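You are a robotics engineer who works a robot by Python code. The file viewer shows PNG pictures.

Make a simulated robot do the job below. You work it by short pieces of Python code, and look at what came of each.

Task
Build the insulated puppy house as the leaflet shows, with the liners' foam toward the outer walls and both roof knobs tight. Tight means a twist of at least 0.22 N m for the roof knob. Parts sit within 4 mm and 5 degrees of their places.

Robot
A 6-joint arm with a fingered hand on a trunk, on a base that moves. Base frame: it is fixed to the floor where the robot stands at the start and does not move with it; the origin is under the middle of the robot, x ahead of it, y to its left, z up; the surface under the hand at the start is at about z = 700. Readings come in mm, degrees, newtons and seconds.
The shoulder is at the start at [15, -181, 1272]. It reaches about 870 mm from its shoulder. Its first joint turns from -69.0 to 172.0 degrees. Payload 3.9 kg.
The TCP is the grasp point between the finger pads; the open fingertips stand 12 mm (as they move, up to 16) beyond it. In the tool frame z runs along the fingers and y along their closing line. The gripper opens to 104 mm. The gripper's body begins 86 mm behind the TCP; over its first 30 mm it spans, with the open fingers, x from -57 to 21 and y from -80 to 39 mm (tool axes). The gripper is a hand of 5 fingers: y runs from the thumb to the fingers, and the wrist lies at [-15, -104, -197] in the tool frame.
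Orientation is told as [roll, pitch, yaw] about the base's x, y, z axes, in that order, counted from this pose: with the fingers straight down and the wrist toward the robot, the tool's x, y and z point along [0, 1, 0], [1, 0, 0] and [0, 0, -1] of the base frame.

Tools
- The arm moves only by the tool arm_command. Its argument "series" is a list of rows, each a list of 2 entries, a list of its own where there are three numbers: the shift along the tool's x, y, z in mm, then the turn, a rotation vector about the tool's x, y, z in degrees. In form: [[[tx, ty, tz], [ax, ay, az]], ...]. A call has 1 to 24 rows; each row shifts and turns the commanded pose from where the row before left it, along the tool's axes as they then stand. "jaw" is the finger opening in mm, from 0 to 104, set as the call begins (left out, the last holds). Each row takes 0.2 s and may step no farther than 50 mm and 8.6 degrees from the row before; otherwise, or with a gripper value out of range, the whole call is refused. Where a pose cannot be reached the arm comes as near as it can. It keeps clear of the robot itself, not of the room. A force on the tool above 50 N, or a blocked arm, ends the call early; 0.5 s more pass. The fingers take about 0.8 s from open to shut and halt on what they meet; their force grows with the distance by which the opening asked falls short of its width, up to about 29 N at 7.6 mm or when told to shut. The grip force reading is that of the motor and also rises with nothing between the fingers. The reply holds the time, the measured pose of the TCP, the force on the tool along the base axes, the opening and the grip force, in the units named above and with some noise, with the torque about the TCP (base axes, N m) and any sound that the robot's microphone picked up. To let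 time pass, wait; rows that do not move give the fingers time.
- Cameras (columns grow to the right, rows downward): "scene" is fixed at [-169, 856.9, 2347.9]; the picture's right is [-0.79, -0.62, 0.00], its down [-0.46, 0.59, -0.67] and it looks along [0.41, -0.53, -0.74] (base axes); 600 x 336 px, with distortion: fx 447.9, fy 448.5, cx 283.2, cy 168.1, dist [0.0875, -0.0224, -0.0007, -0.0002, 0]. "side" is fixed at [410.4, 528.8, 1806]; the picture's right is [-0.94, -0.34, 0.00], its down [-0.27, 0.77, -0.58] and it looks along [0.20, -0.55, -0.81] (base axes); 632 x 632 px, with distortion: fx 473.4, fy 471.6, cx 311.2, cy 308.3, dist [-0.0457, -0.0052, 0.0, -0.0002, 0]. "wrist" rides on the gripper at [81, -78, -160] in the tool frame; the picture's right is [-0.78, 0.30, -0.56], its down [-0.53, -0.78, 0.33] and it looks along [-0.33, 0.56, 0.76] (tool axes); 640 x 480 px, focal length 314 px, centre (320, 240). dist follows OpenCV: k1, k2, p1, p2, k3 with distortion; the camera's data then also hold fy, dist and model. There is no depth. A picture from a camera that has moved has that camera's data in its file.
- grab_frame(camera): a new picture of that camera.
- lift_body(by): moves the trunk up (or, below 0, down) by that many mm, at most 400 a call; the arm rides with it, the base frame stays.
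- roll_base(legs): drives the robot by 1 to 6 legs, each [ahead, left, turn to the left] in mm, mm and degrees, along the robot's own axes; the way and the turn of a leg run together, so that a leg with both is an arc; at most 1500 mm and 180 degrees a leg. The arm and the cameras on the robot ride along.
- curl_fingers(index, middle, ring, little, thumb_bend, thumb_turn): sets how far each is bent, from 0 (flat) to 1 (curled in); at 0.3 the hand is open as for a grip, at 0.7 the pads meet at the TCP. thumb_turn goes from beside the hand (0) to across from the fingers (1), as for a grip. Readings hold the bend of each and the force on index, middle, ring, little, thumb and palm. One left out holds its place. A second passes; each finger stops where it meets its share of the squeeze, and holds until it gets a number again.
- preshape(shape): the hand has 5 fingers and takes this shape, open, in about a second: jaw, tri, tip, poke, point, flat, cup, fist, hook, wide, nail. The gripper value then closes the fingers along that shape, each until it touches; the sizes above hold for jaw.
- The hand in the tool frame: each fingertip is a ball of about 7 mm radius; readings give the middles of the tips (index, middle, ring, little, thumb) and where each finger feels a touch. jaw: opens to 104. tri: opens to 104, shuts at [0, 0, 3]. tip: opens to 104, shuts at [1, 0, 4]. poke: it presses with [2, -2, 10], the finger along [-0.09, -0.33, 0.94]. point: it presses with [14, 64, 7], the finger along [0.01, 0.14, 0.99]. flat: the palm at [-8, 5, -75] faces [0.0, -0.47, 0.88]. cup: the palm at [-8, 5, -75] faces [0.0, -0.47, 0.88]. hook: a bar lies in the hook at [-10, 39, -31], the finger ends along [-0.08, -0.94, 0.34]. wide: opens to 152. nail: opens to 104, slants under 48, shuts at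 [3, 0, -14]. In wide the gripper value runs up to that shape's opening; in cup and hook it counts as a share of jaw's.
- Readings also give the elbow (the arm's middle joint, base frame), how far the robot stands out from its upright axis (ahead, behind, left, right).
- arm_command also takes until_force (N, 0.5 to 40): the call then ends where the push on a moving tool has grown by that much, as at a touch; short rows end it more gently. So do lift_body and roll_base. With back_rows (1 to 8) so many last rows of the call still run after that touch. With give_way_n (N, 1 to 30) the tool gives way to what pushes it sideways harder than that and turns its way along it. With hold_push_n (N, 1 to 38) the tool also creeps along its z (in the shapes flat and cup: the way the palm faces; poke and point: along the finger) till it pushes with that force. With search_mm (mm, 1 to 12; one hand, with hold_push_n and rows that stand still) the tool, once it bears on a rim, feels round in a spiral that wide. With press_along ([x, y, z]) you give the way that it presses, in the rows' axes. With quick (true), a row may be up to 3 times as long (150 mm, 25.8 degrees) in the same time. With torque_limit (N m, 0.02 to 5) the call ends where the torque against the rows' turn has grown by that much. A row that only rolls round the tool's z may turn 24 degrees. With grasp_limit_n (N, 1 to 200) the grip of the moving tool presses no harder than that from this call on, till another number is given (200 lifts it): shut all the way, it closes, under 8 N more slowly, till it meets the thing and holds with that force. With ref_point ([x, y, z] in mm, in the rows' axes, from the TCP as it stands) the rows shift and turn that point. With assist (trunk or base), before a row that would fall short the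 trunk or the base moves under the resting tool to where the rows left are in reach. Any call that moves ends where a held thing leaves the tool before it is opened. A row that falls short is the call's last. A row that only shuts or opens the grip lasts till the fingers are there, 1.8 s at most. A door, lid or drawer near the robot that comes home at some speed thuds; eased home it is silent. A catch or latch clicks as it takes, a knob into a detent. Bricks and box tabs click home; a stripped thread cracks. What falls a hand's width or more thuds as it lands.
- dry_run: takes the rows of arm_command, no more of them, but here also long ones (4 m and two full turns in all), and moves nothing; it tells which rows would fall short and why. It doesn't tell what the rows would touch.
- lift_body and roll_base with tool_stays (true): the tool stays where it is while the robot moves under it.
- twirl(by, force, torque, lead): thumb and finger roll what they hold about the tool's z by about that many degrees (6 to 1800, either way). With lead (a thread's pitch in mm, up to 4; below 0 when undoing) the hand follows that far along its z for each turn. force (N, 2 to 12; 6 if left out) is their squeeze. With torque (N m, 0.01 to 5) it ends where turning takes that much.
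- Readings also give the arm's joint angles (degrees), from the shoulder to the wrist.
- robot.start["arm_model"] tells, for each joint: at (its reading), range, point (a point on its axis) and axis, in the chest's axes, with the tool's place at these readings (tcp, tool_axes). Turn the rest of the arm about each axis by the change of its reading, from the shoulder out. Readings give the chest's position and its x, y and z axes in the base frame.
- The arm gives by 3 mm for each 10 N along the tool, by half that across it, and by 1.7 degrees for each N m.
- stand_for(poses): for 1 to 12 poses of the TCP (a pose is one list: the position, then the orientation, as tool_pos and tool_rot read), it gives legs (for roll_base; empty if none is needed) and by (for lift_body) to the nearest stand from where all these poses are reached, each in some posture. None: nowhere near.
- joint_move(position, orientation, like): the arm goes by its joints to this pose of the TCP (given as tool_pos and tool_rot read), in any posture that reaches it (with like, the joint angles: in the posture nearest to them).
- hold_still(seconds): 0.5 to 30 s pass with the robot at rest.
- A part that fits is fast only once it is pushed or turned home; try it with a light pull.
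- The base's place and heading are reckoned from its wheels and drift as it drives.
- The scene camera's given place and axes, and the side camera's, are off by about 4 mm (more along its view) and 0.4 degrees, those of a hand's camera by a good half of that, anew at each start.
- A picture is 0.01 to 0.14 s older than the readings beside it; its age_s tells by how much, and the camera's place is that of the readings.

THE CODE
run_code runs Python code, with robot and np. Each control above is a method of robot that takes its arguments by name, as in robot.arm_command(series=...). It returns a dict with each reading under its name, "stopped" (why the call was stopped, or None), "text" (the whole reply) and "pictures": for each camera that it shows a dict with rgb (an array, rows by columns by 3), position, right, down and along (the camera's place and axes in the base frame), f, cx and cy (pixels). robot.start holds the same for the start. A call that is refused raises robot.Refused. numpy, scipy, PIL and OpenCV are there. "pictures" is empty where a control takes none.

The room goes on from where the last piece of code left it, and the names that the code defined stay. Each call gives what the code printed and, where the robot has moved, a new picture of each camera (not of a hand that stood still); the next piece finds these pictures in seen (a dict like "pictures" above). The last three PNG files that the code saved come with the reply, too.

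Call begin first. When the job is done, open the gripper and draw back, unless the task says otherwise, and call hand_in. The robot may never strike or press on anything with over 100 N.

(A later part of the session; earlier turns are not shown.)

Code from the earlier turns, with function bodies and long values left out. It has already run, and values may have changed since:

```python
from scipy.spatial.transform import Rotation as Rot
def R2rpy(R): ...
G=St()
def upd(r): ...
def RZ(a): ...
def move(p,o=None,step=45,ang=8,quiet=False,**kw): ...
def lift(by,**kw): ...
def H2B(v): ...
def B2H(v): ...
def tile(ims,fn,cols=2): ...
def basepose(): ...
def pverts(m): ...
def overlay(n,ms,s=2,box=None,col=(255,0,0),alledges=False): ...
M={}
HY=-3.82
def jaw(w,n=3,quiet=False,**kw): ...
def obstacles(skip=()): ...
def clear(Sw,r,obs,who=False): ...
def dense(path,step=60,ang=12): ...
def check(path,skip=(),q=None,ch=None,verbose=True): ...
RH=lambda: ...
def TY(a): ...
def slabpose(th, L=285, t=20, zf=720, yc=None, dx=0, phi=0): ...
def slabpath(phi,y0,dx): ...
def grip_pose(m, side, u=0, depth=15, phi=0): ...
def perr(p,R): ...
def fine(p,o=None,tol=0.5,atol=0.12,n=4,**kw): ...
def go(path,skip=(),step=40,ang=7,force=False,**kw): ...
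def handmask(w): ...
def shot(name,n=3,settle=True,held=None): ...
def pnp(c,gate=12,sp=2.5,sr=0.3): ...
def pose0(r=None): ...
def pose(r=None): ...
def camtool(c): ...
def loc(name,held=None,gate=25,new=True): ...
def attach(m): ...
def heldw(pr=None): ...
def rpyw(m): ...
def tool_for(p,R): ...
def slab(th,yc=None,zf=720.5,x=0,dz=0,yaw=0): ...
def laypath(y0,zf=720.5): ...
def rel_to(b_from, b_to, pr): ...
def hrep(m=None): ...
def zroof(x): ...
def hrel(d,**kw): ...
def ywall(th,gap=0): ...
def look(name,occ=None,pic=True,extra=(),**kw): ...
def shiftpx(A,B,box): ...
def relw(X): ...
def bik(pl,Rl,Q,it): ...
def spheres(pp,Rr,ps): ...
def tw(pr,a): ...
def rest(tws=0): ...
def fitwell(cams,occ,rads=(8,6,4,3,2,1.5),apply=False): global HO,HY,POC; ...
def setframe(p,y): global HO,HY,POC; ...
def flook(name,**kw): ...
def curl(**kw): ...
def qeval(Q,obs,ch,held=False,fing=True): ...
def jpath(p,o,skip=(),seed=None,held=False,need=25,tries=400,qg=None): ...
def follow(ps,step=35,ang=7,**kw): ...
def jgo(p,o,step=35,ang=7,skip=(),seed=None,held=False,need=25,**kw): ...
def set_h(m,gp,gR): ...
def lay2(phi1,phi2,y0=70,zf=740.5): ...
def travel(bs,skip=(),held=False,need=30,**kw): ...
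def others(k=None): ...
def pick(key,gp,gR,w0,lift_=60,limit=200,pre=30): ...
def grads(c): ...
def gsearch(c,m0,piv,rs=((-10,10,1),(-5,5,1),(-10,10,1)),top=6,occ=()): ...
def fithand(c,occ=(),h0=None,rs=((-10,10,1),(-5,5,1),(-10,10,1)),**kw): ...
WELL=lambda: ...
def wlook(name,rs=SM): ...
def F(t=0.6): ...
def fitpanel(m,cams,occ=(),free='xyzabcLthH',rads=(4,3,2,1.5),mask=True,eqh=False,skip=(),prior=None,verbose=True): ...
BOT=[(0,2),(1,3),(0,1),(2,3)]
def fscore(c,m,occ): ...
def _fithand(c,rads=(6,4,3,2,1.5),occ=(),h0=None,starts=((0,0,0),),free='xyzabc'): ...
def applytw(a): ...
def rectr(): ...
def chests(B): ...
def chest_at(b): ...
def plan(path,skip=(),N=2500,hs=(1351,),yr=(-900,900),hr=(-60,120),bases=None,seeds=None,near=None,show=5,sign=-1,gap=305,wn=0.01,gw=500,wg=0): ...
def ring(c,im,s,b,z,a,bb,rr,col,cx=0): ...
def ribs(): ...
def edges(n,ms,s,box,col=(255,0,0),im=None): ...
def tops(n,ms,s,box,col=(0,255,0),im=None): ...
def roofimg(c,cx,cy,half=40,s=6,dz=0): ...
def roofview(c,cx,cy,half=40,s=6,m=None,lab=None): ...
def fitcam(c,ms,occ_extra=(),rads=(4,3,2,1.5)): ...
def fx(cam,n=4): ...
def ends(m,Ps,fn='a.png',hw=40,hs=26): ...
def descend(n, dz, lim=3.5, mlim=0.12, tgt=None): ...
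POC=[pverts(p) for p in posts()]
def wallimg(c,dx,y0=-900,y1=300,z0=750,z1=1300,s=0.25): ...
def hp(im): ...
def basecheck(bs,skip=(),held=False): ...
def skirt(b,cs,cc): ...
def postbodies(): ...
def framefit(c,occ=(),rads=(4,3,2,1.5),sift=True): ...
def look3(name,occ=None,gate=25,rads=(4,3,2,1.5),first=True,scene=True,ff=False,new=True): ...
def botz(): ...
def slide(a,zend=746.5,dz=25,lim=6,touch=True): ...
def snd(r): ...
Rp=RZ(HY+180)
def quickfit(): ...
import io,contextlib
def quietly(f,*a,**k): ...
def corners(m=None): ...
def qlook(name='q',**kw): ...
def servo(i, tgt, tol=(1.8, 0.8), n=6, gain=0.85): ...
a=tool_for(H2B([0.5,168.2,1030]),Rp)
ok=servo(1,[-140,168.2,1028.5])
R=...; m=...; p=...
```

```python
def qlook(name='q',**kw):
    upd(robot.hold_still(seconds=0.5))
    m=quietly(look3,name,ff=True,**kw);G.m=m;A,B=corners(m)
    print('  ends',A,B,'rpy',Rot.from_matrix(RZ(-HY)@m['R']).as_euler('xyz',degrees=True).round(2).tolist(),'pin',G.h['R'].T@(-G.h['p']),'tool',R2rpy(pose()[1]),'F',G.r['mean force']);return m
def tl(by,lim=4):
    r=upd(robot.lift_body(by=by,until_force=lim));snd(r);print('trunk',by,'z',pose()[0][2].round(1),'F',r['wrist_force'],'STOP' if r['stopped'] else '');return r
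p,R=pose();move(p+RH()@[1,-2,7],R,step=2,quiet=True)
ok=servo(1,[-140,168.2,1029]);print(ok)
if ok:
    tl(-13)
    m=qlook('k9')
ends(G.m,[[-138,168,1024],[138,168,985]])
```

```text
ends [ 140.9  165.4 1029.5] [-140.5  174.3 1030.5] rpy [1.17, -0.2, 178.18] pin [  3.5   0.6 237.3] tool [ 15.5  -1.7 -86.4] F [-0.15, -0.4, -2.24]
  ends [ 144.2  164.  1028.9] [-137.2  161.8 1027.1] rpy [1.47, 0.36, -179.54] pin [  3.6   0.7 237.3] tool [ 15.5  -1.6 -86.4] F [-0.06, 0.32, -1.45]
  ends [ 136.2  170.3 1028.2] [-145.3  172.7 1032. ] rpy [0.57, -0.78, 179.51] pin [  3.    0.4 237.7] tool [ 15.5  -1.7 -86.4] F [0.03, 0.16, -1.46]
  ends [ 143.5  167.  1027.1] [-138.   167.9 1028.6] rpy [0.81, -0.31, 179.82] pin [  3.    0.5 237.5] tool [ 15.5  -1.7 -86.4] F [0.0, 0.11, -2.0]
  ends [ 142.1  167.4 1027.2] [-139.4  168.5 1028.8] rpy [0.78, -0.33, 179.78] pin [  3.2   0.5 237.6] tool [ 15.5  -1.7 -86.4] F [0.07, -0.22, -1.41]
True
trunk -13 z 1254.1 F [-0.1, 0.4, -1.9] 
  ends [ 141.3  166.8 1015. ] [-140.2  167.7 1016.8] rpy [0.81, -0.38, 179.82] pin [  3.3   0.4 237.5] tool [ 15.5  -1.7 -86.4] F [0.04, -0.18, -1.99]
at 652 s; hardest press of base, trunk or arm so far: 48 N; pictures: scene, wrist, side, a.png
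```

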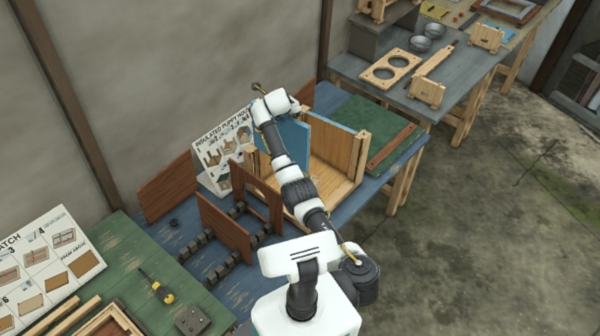

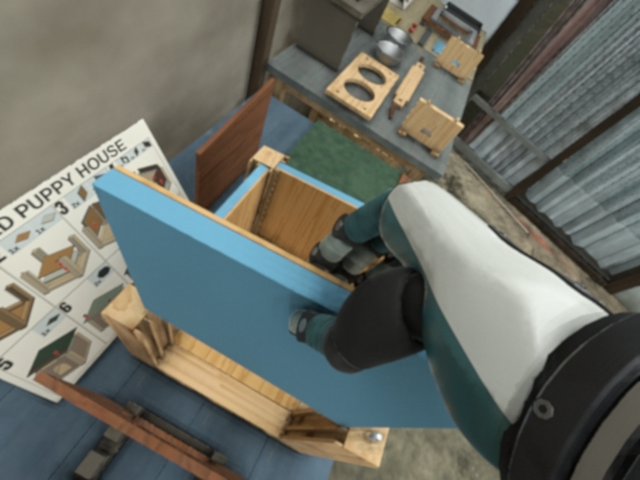

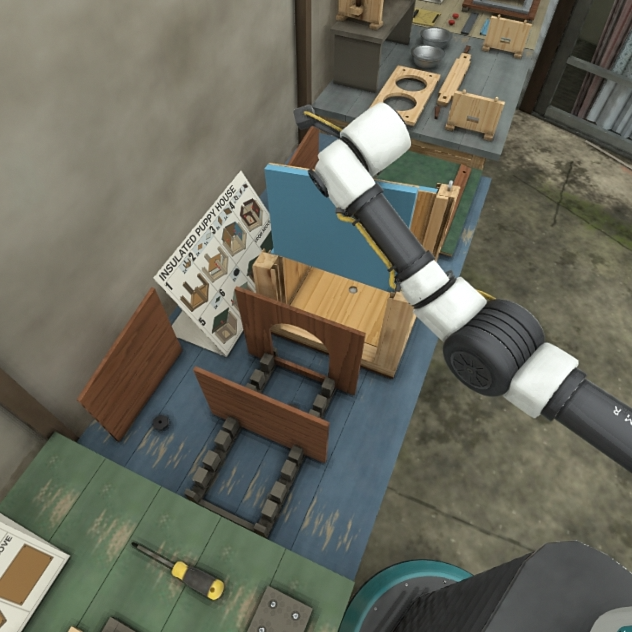

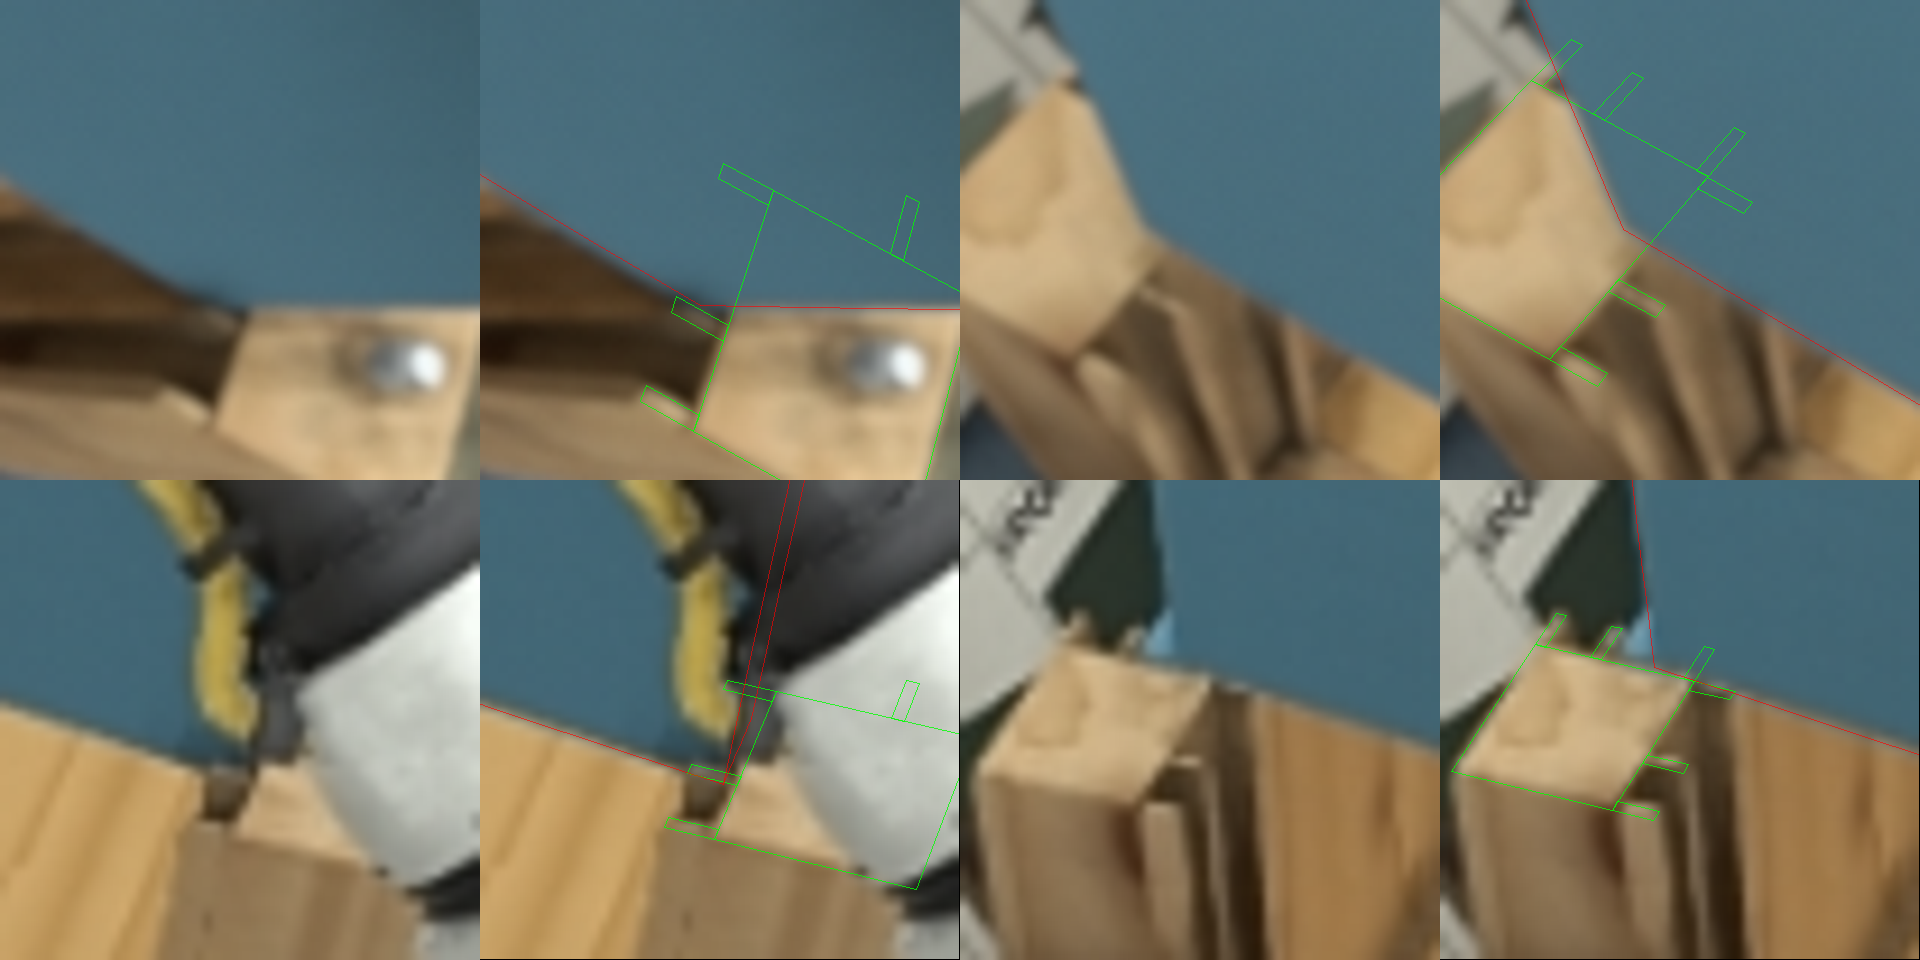

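```python
tl(-25)
ok=servo(0,[140.3,168.2,989.5],tol=(2,0.9),gain=0.6);print(ok)
if ok:
    tl(-16)
    m=qlook('k10')
ends(G.m,[[-138,168,1024],[138,168,985]])
```

```text
trunk -25 z 1228.3 F [-0.5, -0.2, -1.3] 
  ends [141.2 166.9 990.1] [-140.3  167.2  991.6] rpy [1.0, -0.3, 179.93] pin [  3.    0.4 237.7] tool [ 15.5  -1.7 -86.4] F [0.23, -0.48, -1.82]
  ends [140.6 167.1 989.4] [-140.9  167.3  990.8] rpy [1.07, -0.28, 179.96] pin [  3.3   0.5 237.7] tool [ 15.6  -1.7 -86.4] F [0.55, 0.17, -1.81]
  ends [140.5 167.6 988.5] [-141.   167.1  990.2] rpy [1.26, -0.33, -179.91] pin [  3.3   0.5 237.8] tool [ 15.5  -1.7 -86.4] F [0.07, -0.41, -1.68]
True
trunk -16 z 1210.9 F [0.0, -0.6, -1.4] 
  ends [141.  168.1 973.7] [-140.5  166.9  974.8] rpy [1.21, -0.22, -179.75] pin [  3.3   0.4 237.7] tool [ 15.5  -1.7 -86.4] F [0.29, 0.12, -2.17]
at 661 s; hardest press of base, trunk or arm so far: 48 N; pictures: scene, wrist, side, a.png
```

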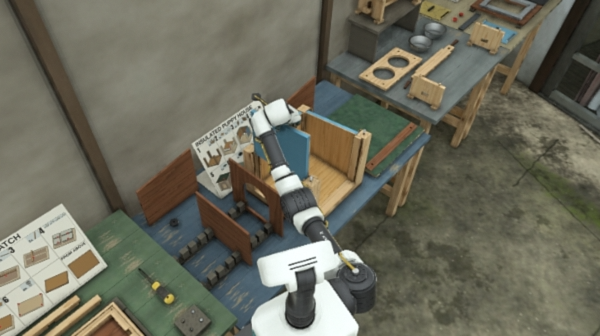

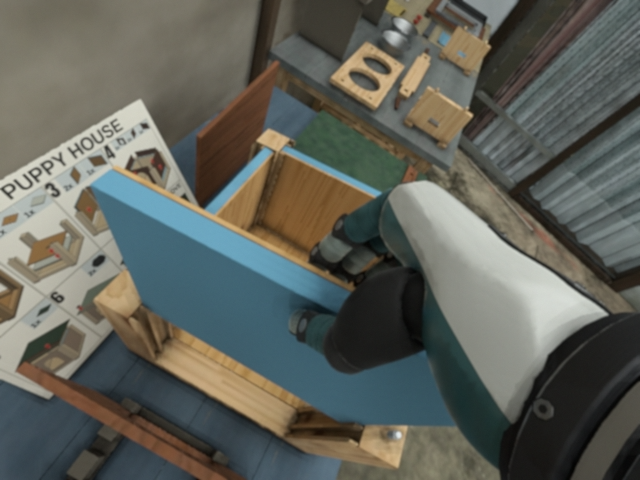

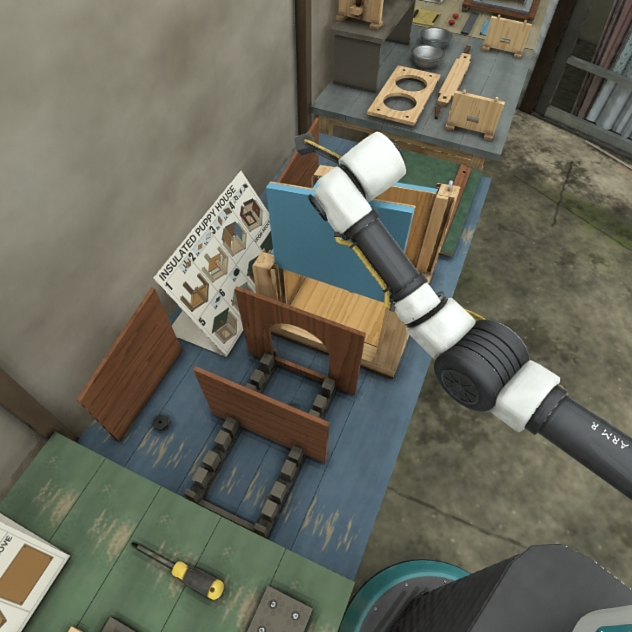

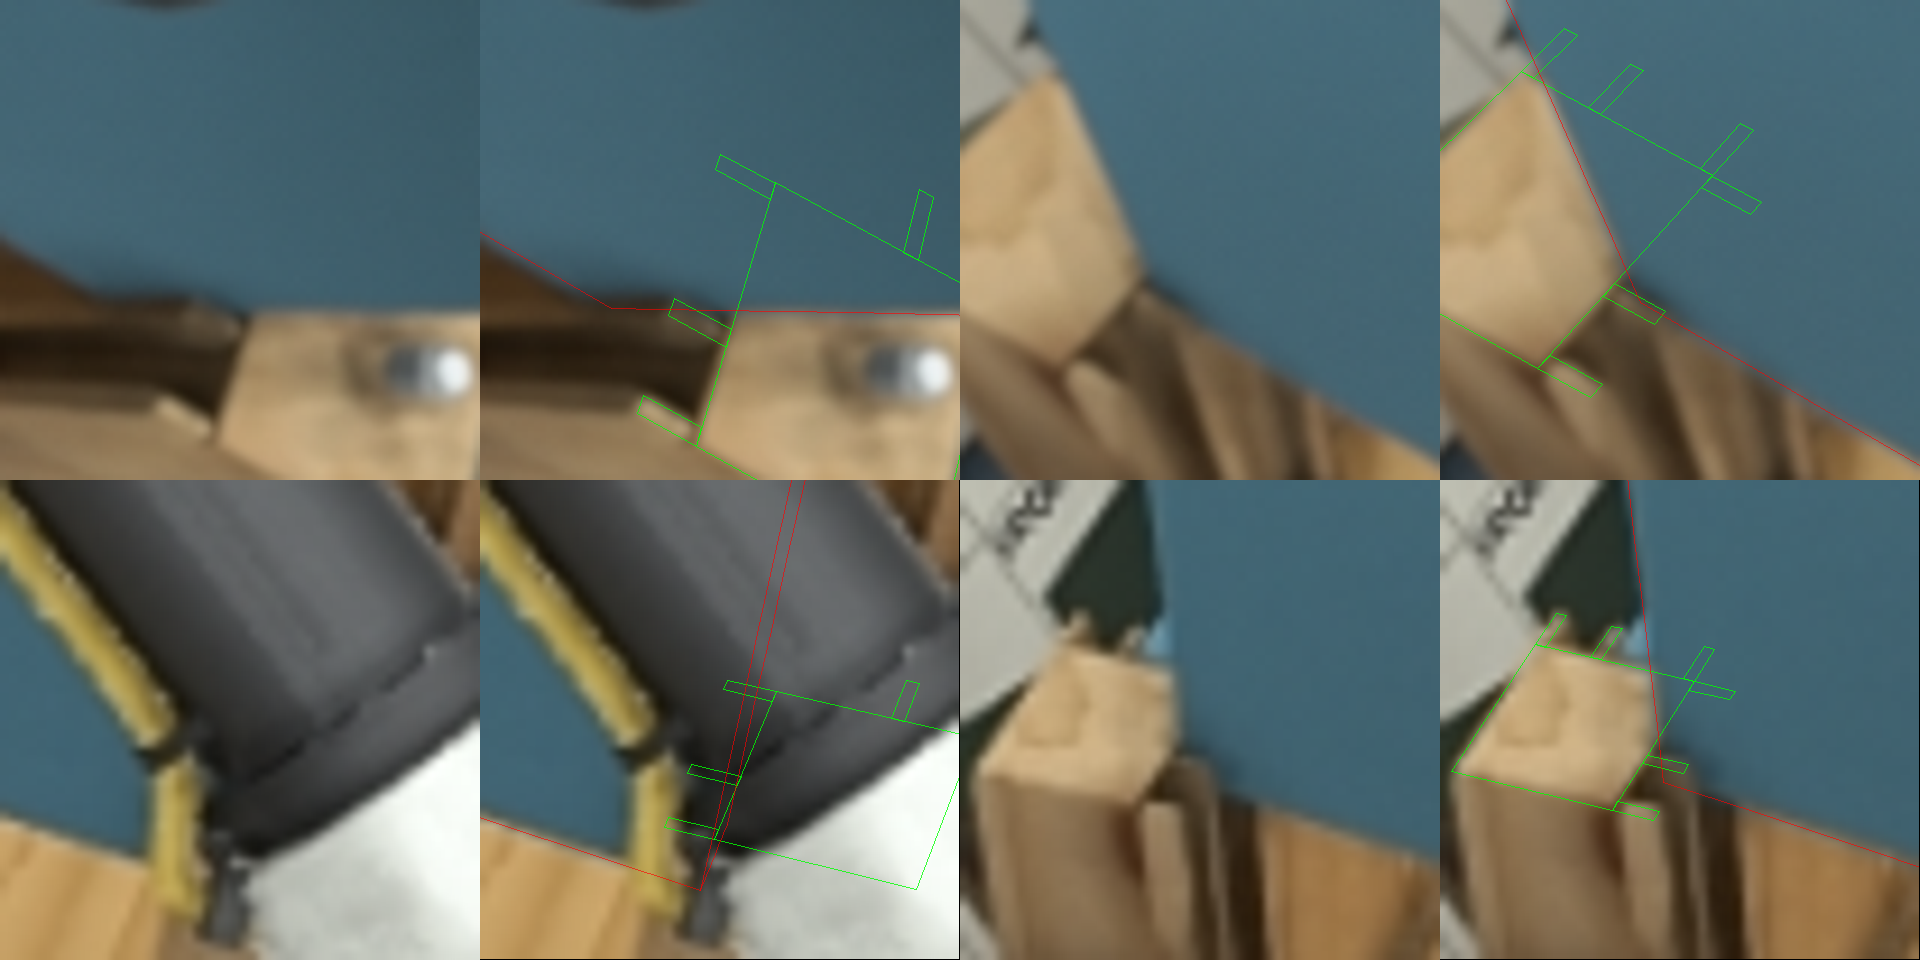

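```python
a=tool_for(H2B([0,168.0,965]),Rp)
assert check([a,tool_for(H2B([0,168,746]),Rp)])
move(*a,step=4,ang=.5,until_force=5,quiet=True)
ok=slide(a);print(ok)
if ok:
    jaw(40,5)
    go([(pose()[0]+[0,0,60],pose()[1])],step=15,until_force=5)
    go([(pose()[0]+[0,0,90],pose()[1])],step=25)
    M['l2F']={'p':H2B([0,168.2,746.5]),'R':RZ(HY),'d':np.array([281,20,275,237.])}
    c=loc('k11');framefit(c);G.c3=[c,fx('side',3),fx('scene',3)]
    m=fitpanel(M['l2F'],G.c3[:1],occ=POC,free='yzb',rads=(3,2,1.5),skip=BOT);hrep(m)
    overlay('k11',[m],1.6).save('a.png')
    tile([roofview(c,-160,165,35,6),roofview(c,160,165,35,6),roofview(G.c3[1],-160,165,35,6),roofview(G.c3[1],160,165,35,6)],'b.png',4)
```

```text
[ 587.1 -114.2 1202.7] q [ 76.   5.   0.  45. -23. -87.  59.] ok True marg 28 det 1.29 clr 202 ('stud1', 17)
    [ 587.1 -114.2  983.7] q [ 57.   5.   0.  40. -25. -66.  70.] ok True marg 28 det 1.06 clr 69 ('post1', 14)
bot [140.5 167.8 941.5] [-141.   169.   940.9] F [ 0.   0.  -2.5] M [-0.06, 0.02, -0.01] 
bot [142.8 166.5 916.9] [-138.7  165.8  916.7] F [-0.3 -0.4 -1.9] M [-0.03, 0.06, 0.01] 
bot [140.5 167.4 890.9] [-141.   167.1  890.3] F [-0.  -0.2 -2.4] M [-0.04, 0.01, 0.05] 
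bot [142.  170.2 864.2] [-139.5  169.9  863.6] F [ 0.3 -1.  -1.5] M [-0.08, -0.01, 0.06] 
bot [137.4 167.2 839.9] [-144.1  169.4  841.5] F [-0.4  0.1 -1.5] M [-0.02, 0.01, 0.08] 
bot [139.5 166.3 815.7] [-141.9  165.1  815.5] F [ 0.3  1.  -1.2] M [-0.05, -0.02, 0.0] 
bot [137.8 166.3 800.1] [-143.7  167.   803. ] F [-3.8  0.2 -3.7] M [0.01, -0.01, 0.03] STOP
bot [141.5 168.1 778.6] [-140.   168.3  777.4] F [-2.6 -0.8 -0.4] M [-0.04, 0.0, 0.05] 
bot [141.8 167.7 753.3] [-139.7  166.9  751.7] F [ 1.   1.4 -2.2] M [-0.03, -0.03, 0.1] 
bot [140.4 167.2 748.5] [-141.1  165.9  745.8] F [1.4 0.4 1. ] M [-0.08, -0.05, 0.07] STOP
True
t 683.7 pos [ 584.3 -114.6  984.5] H [ -6.1 167.  984.5] rot [ 16.4  -0.8 -86.5] F [-0.4, -0.4, 0.5] M [0.01, 0.01, 0.0] open 40.9 gf 0.0 ff [0.0, 0.0, 0.1, 0.0, 0.1, 0.0] J [ 57   6   0  39 -24 -64  70] | stop: None
    [ 584.3 -114.6 1044.5] q [ 59.   6.   0.  47. -23. -74.  66.] ok True marg 29 det 1.17 clr 82 ('stud1', 13)
t 686.5 pos [ 584.2 -115.9 1047.5] H [  -6.1  165.7 1047.5] rot [ 16.3  -0.7 -86.5] F [-0.3, -0.3, -1.0] M [0.03, -0.04, -0.01] open 40.9 gf 0.0 ff [0.0, 0.1, 0.0, 0.1, 0.0, 0.0] J [ 60   6   0  45 -22 -73  66] | stop: None
    [ 584.2 -115.9 1137.5] q [ 67.   6.   0.  49. -22. -83.  61.] ok True marg 29 det 1.29 clr 116 ('stud1', 14)
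t 688.3 pos [ 585.  -112.4 1136.2] H [  -5.5  169.2 1136.2] rot [ 16.2  -0.6 -86.5] F [-0.2, 0.0, -0.6] M [-0.01, -0.01, -0.02] open 40.9 gf 0.0 ff [0.0, 0.0, 0.0, 0.0, 0.1, 0.0] J [ 68   6   0  47 -22 -82  61] | stop: None
reloc n 183 inl 174 med 0.37 shift at cam [-1.6 -1. ] yaw 0.11
D [-32.34, -78.23, -13.13] base [ 67.9 488.9 -22.5]
pnp n 183 med 0.36 dp [1.4 0.9 0.3] dr [-0.08, 0.14, -0.07]
tool corr [2.6 1.3 0.9] [-0.02, 0.09, -0.04]
framefit n 94 181 med 0.27 [2.7 0.7 0.9] [0.01, 0.24, -0.15]
fit n 60 med 0.07 p [ 590.5 -112.7  748.1] rpy [-0.0, -0.05, -4.08] d [281.  20. 275. 237.] sd {'y': 0.6, 'z': 2.3, 'b': 0.7}
held: bottom ends [-140.5  169.2  747.9] [140.5 169.2 748.2] top ends [-140.8  169.2 1022.9] [140.3 169.2 985.2] rpy(H) [-0.0, -0.05, 0.0]
at 689 s; hardest press of base, trunk or arm so far: 48 N; pictures: scene, wrist, side, a.png, b.png
```

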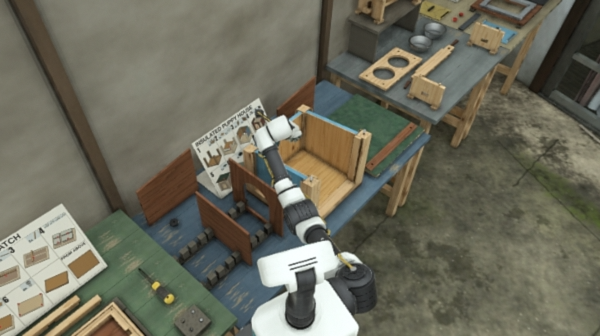

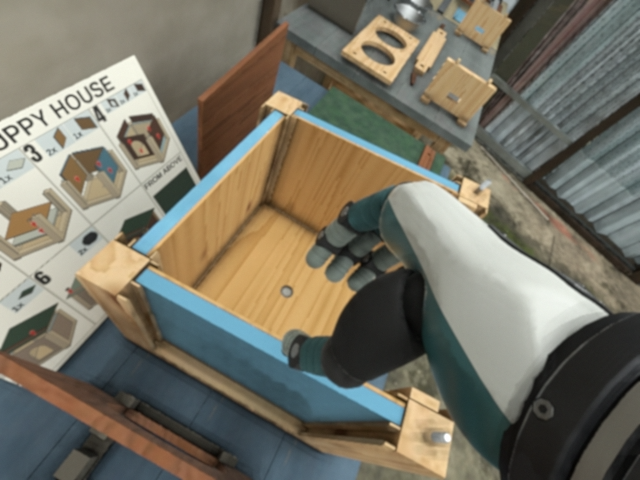

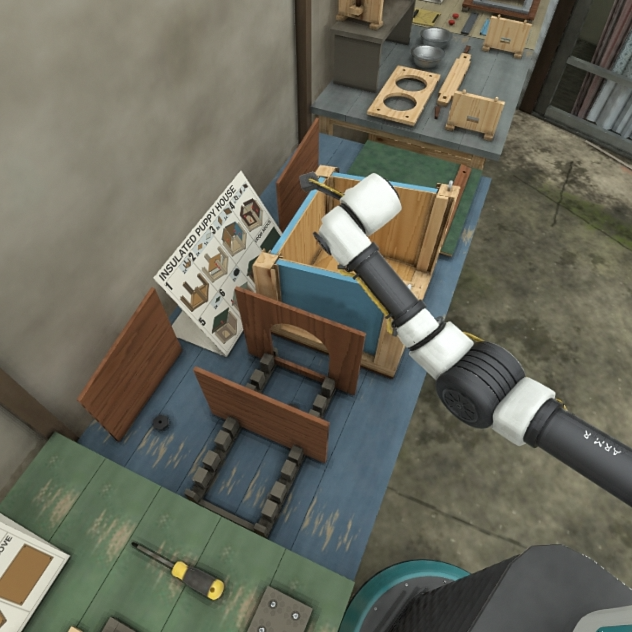

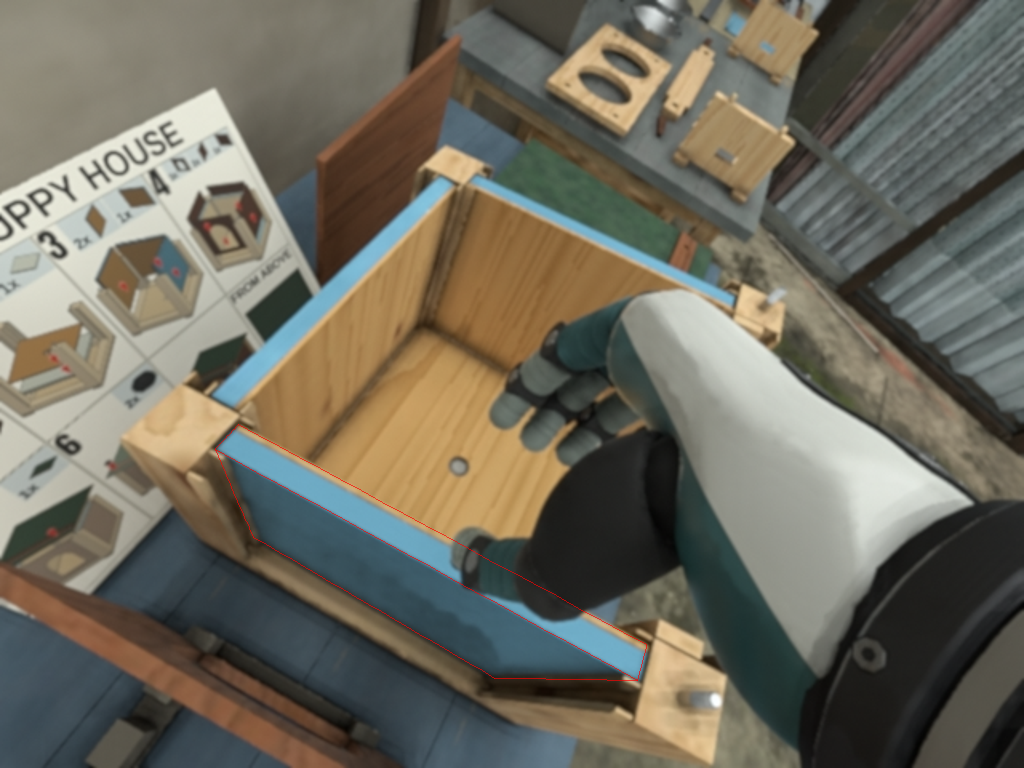

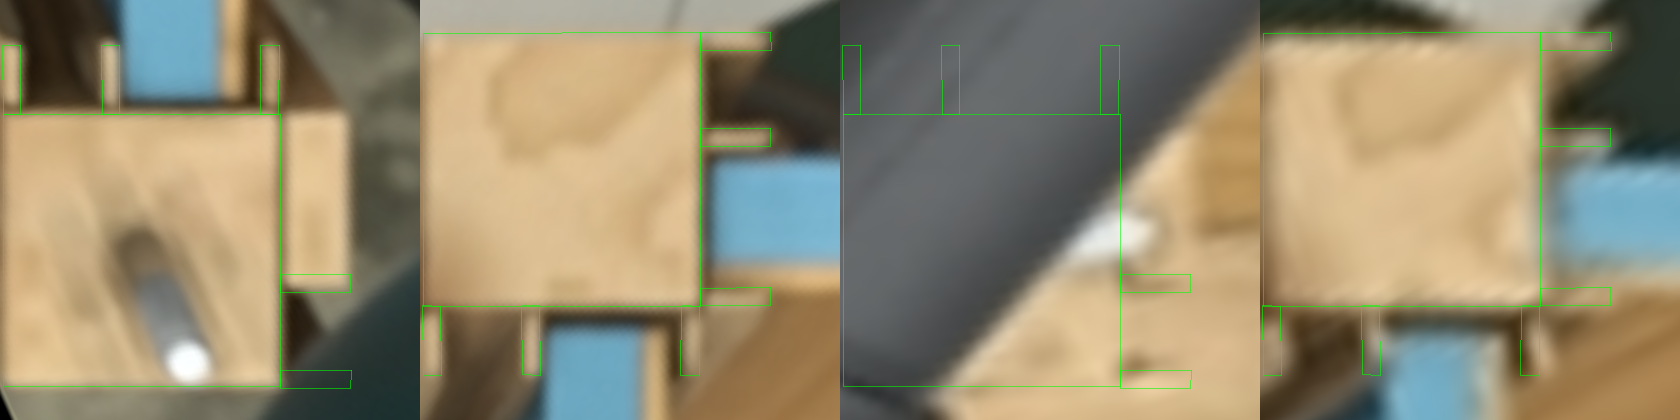

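```python
m=M['door'];print(m['p'],m['d'],Rot.from_matrix(m['R']).as_euler('xyz',degrees=True))
gp,gR=grip_pose(m,-1,0,18,15);gR=RZ(6.5)@gR;print(gp,R2rpy(gR))
check([(gp+[0,0,150],gR),(gp+[0,0,70],gR),(gp,gR),(gp+[0,0,340],gR)],skip=('door',))
jaw(32,2)
go([(gp+[0,0,160],gR),(gp+[0,0,70],gR)],skip=('door',),step=25)
fine(gp+[0,0,70],gR,n=2,tol=1,atol=.4)
c=loc('m0');framefit(c)
mm=fitpanel(M['door'],['m0',fx('side')],occ=others('door'),free='xyac',rads=(4,3,2,1.5),skip=BOT);print(mm['p']-M['door']['p']);M['door']=mm
overlay('m0',[mm],1.6).save('a.png')
```

```text
[633.2  -2.6 715.7] [300.    9.8 277.1 277.1] [-0.1  0.  -4.4]
[633.3  -2.3 974.8] [ 15.   -0.1 -87.9]
    [ 633.3   -2.3 1124.8] q [ 67.  -7.   0.  47. -34. -86.  70.] ok True marg 16 det 1.37 clr 138 ('l2F', 17)
    [ 633.3   -2.3 1044.8] q [ 60.  -7.   0.  45. -35. -79.  75.] ok True marg 16 det 1.34 clr 83 ('l2F', 17)
    [633.3  -2.3 974.8] q [ 57.  -7.   0.  38. -36. -70.  81.] ok True marg 16 det 1.13 clr 47 ('l2F', 17)
    [ 633.3   -2.3 1314.8] q [ 95.  -7.   0.  25. -31. -92.  69.] ok True marg 16 det 0.80 clr 60 ('l2F', 17)
t 690.0 pos [ 587.  -112.7 1136.9] H [  -3.5  169.  1136.9] rot [ 16.1  -0.5 -86.5] F [0.4, -0.3, 0.3] M [-0.02, 0.0, -0.02] open 33.2 gf 0.0 ff [0.0, 0.1, 0.0, 0.0, 0.0, 0.0] J [ 68   6   0  47 -22 -82  61] | stop: None
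    [ 633.3   -2.3 1134.8] q [ 68.  -7.   0.  47. -34. -87.  70.] ok True marg 16 det 1.37 clr 141 ('l2F', 17)
    [ 633.3   -2.3 1044.8] q [ 60.  -7.   0.  45. -35. -79.  75.] ok True marg 16 det 1.34 clr 83 ('l2F', 17)
t 692.6 pos [ 631.3   -1.5 1043.6] H [  32.8  283.  1043.6] rot [ 15.    0.2 -88.1] F [-0.1, 0.6, 0.5] M [-0.02, 0.0, -0.01] open 33.4 gf 0.1 ff [0.1, 0.0, 0.1, 0.1, 0.0, 0.0] J [ 59  -6   0  46 -34 -78  74] | stop: None
fine err [-0.9  0.2  1.5] [0.26, -0.06, -0.47] F [-0.1, 0.5, 0.8]
reloc n 157 inl 130 med 0.70 shift at cam [1.3 1.1] yaw -0.04
D [-31.17, -76.55, -13.17] base [ 69.5 490.5 -22.6]
pnp n 162 med 0.76 dp [-0.6  0.3  0.5] dr [-0.0, 0.01, 0.03]
tool corr [ 0.  -0.8  0.9] [-0.13, 0.02, -0.02]
framefit n 79 162 med 0.25 [ 1.7  0.8 -0. ] [-0.05, 0.11, -0.16]
fit n 353 med 0.20 p [634.4  -3.  715.7] rpy [-0.18, 0.01, -4.44] d [300.    9.8 277.1 277.1] sd {'x': 0.2, 'y': 0.1, 'a': 0.1, 'c': 0.1}
[ 1.2 -0.4  0. ]
at 694 s; hardest press of base, trunk or arm so far: 48 N; pictures: scene, wrist, side, a.png
```

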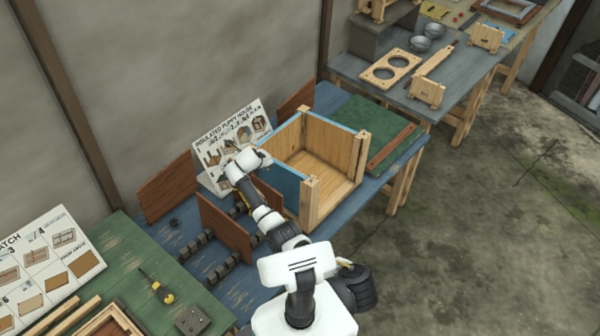

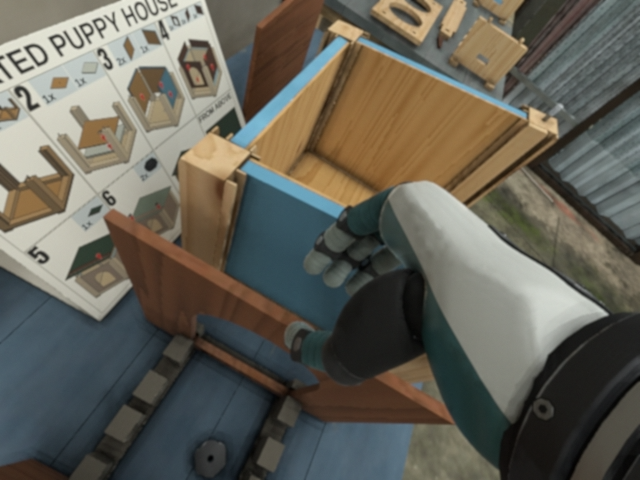

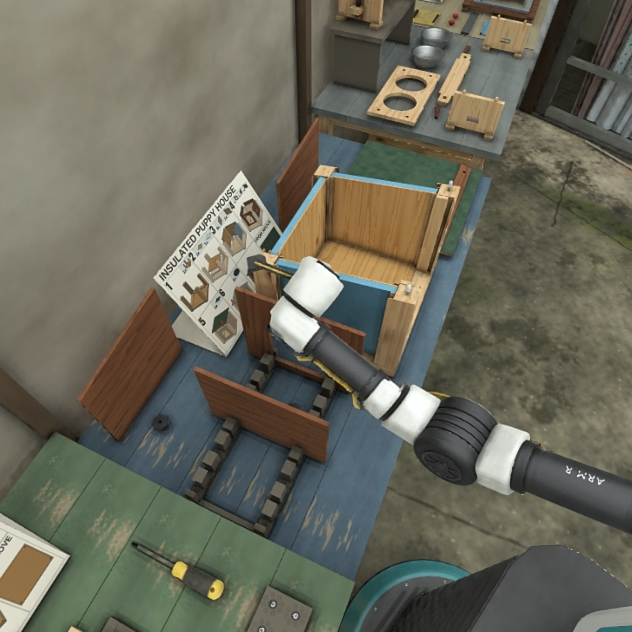

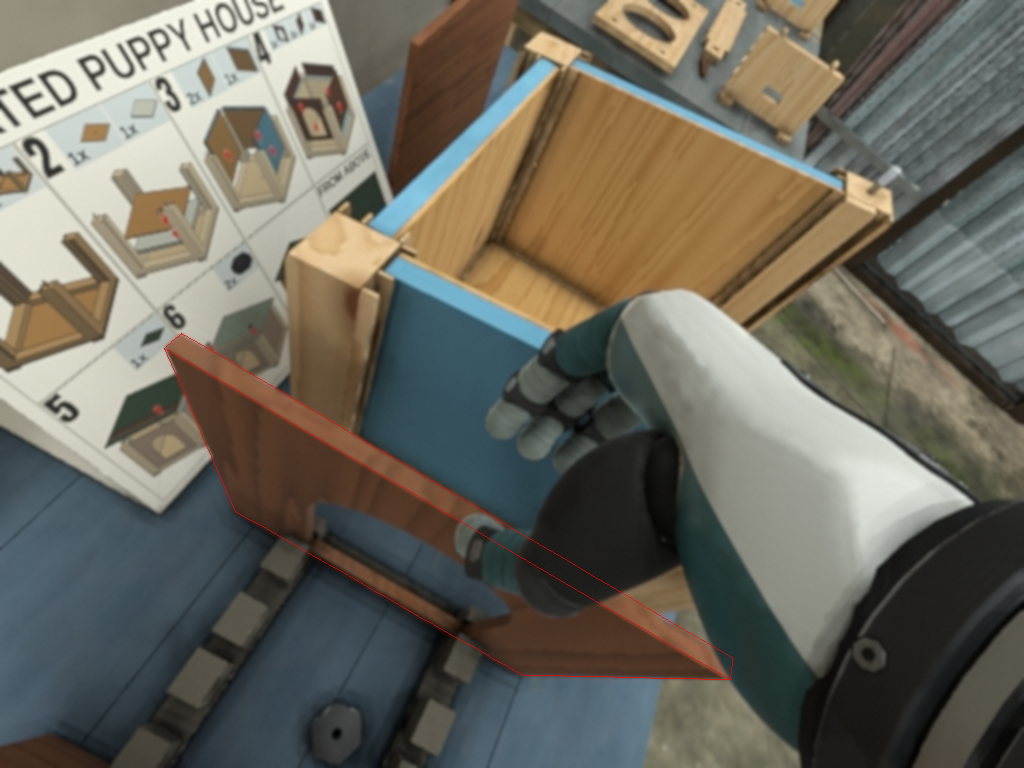

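```python
gp,gR=grip_pose(M['door'],-1,0,19,15);gR=RZ(6.5)@gR;gp=gp+gR[:,1]*1.5
pick('door',gp,gR,30)
r=move(pose()[0]+[0,0,25],step=6,until_force=10)
r=move(pose()[0]+[0,0,45],step=10,until_force=8)
hL=M.pop('door');G.pin=G.h['R'].T@(-G.h['p'])
m=look3('m1',occ=others());overlay('m1',[m],1.6).save('a.png');G.pin=None
```

```text
fine err [ 0.9 -1.   0.6] [0.2, -0.2, 0.14] F [0.5, 0.5, 0.1]
t 697.2 pos [633.6  -2.1 973.4] H [ 35.1 282.6 973.4] rot [ 14.9  -0.2 -87.9] F [0.2, -0.2, -0.8] M [0.04, -0.02, 0.03] open 33.4 gf 0.1 ff [0.1, 0.0, 0.0, 0.0, 0.0, 0.0] J [ 56  -6   0  38 -35 -70  80] | stop: None
fine err [-0.3 -0.4 -0.4] [-0.03, 0.59, -0.07] F [0.2, 0.7, 0.3]
t 700.4 pos [635.6  -3.7 972.5] H [ 37.2 281.2 972.5] rot [ 15.5  -0.3 -87.7] F [1.0, -1.5, -0.7] M [-0.13, 0.0, 0.14] open 0.6 gf 29.0 ff [14.6, 8.3, 5.7, 0.1, 28.2, 0.0] J [ 56  -6   0  38 -35 -69  80] | stop: None
[[6.2, 7.8, 4.3], [-10.8, 7.0, 3.0], [-26.6, 4.0, 0.8], [-41.6, 4.4, -12.0], [2.6, -10.3, 3.8]]
t 701.8 pos [635.7  -2.8 999.2] H [ 37.2 282.1 999.2] rot [ 15.5  -0.3 -87.7] F [-0.8, -1.2, -2.7] M [-0.09, -0.03, 0.11] open 0.6 gf 29.0 ff [14.6, 8.0, 5.7, 0.0, 28.1, 0.0] J [ 57  -6   0  41 -35 -72  78] | stop: None
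t 704.2 pos [ 634.5   -1.5 1042.8] H [  35.9  283.3 1042.8] rot [ 15.2   0.1 -88.3] F [0.9, 0.7, -3.6] M [-0.03, -0.01, -0.02] open 0.0 gf 28.9 ff [16.7, 6.7, 3.7, 0.1, 27.1, 0.0] J [ 60  -7   0  44 -34 -78  75] | stop: None
reloc n 132 inl 108 med 0.87 shift at cam [-1.6  0.2] yaw -0.02
D [-32.84, -76.18, -13.19] base [ 68.  490.9 -22.6]
pnp n 135 med 0.86 dp [1.  0.3 0.8] dr [-0.02, 0.17, -0.02]
tool corr [ 4.  -0.8  0.6] [0.02, 0.05, 0.14]
scores [20, 139, 53, 139, 90, 40, 43] TCP in panel [  0.6  -1.1 258.6] turn since last [3.33, 2.03, -5.63]
TCP in panel [  0.6  -1.  259. ] turn [3.36, 1.96, -5.65]
held: bottom ends [-122.1  317.8  791.4] [175.8 285.4 778.5] top ends [-112.2  299.1 1067.6] [ 185.7  266.7 1054.8] rpy(H) [3.61, 2.46, -6.2]
at 705 s; hardest press of base, trunk or arm so far: 48 N; pictures: scene, wrist, side, a.png
```

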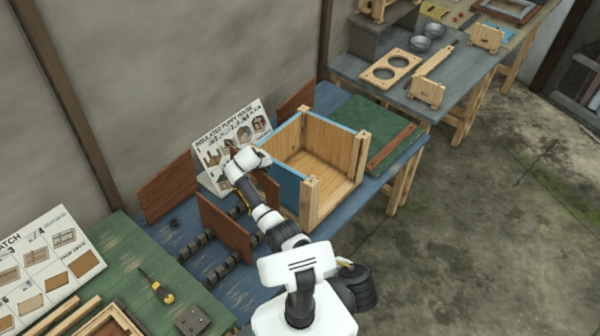

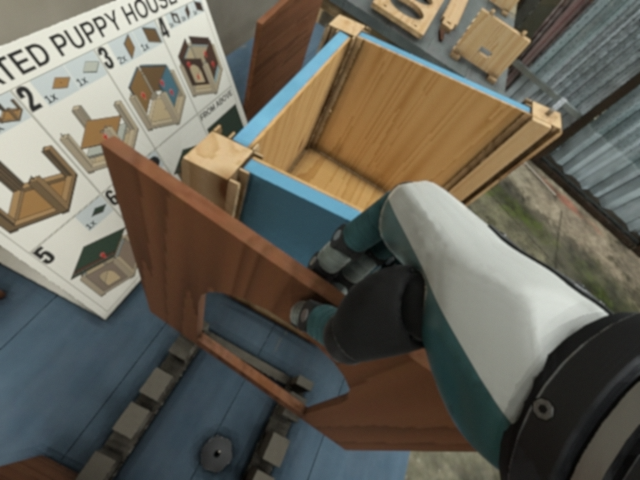

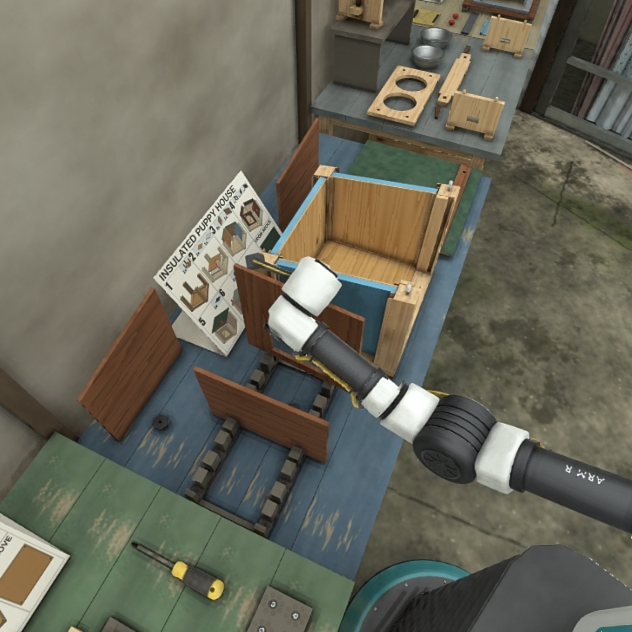

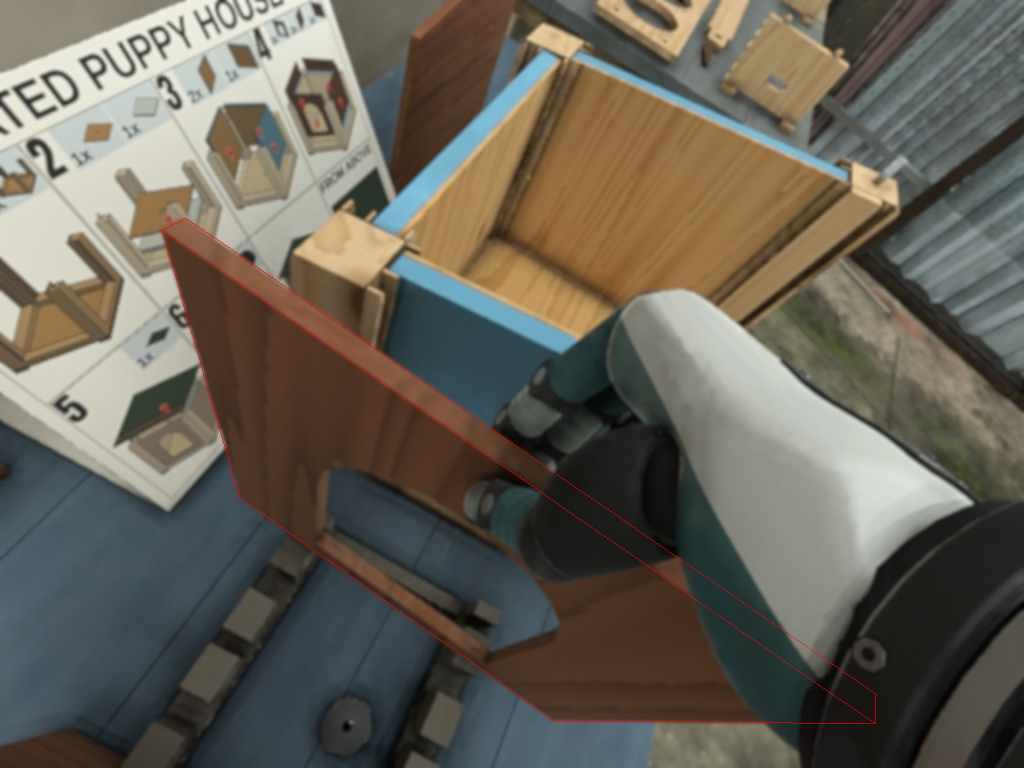

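```python
a=tool_for(H2B([30,300,800]),RZ(HY))
go([a],step=10,ang=1.5,until_force=5)
lift(55)
a=tool_for(H2B([20,305,1040]),RZ(HY))
go([a],step=25,until_force=5)
b=basepose();travel([(b[0]-450,b[1]-30,b[2])],held=True,need=15)
Rp=RZ(HY+90)
a=tool_for(H2B([-180.3,0,1050]),Rp);b_=tool_for(H2B([-180.3,0,746.5]),Rp);print(a[0],R2rpy(a[1]))
res=plan([a,b_],N=6000,hs=(1351,),yr=(-600,200),hr=(-30,80),gap=400,gw=400,show=5)
```

```text
[ 630.3   14.5 1059. ] q [ 54.  -9.   0.  57. -36. -78.  67.] ok True marg 14 det 1.44 clr 92 ('l2F', 17)
t 706.5 pos [ 630.9   15.8 1059.3] H [  31.1  300.3 1059.3] rot [ 17.   -3.9 -81.1] F [0.1, -0.5, -3.2] M [0.01, 0.0, -0.01] open 0.0 gf 28.7 ff [16.1, 8.5, 3.8, 0.0, 28.4, 0.0] J [ 54  -8   0  58 -35 -78  66] | stop: None
t 707.8 pos [ 631.4   14.8 1113.2] H [  31.7  299.3 1113.2] rot [ 17.   -3.9 -81.1] F [-0.7, 0.1, -2.9] M [-0.03, -0.04, -0.04] open 0.0 gf 28.7 ff [16.9, 7.9, 4.0, 0.2, 29.1, 0.0] J [ 54  -8   0  57 -35 -78  66] | stop: None
chest [-62.6, 577.8, 1350.1] [[0.9869, -0.1613, -0.0026], [0.1613, 0.9869, 0.0019], [0.0023, -0.0023, 1.0]] [-457.0, 0.0]
    [ 620.7   20.2 1299. ] q [ 73.  -9.   0.  57. -34. -95.  58.] ok True marg 14 det 1.53 clr 172 ('l2F', 17)
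t 715.7 pos [ 618.6   21.1 1301.2] H [  18.5  304.7 1301.2] rot [ 17.   -3.8 -81.6] F [-0.2, 0.1, -2.7] M [0.01, -0.01, -0.04] open 0.0 gf 29.2 ff [16.5, 7.5, 3.7, 0.2, 28.0, 0.0] J [ 73  -9   0  58 -33 -96  58] | stop: None
basecheck (50, array([-307. ,  465.9,  -22.6])) body 16
t 718.7 pos [ 152.1    1.7 1301.8] H [-445.5  252.2 1301.8] rot [ 17.1  -3.9 -81.4] F [-2.0, -0.8, -2.5] M [0.04, -0.02, 0.0] open 0.0 gf 29.0 ff [16.5, 7.4, 3.8, 0.2, 28.2, 0.0] J [ 73  -9   0  57 -33 -95  58] | stop: None
base [-398.   470.1  -22.2]
[ 399.7 -268.2 1309. ] [16.9 -3.7  8.3]
 base [-346. -591.   56. 1351.] gap 634 marg 28 det 1.00 clr 78 q0 [ 77.  16.   0.  53.  -6. -87.  36.] q1 [ 48.  16.   0.  49.  -4. -56.  46.]
 base [-379. -474.   43. 1351.] gap 675 marg 30 det 0.92 clr 78 q0 [ 79.  13.   0.  50.  -0. -85.  28.] q1 [ 51.  12.   0.  46.   2. -54.  33.]
 base [-372. -444.   40. 1351.] gap 671 marg 26 det 1.06 clr 78 q0 [ 76.  13.   0.  56.   2. -89.  27.] q1 [ 48.  12.   0.  52.   4. -57.  31.]
 base [-380. -263.   23. 1351.] gap 691 marg 27 det 0.97 clr 78 q0 [ 79.  11.   0.  52.  12. -88.  15.] q1 [ 52.  10.   0.  48.  16. -57.  11.]
 base [-355. -481.   42. 1351.] gap 651 marg 26 det 1.10 clr 78 q0 [ 76.  10.   0.  57.  -1. -89.  30.] q1 [ 47.   9.   0.  53.  -0. -57.  34.]
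at 719 s; hardest press of base, trunk or arm so far: 48 N; pictures: scene, wrist, side
```

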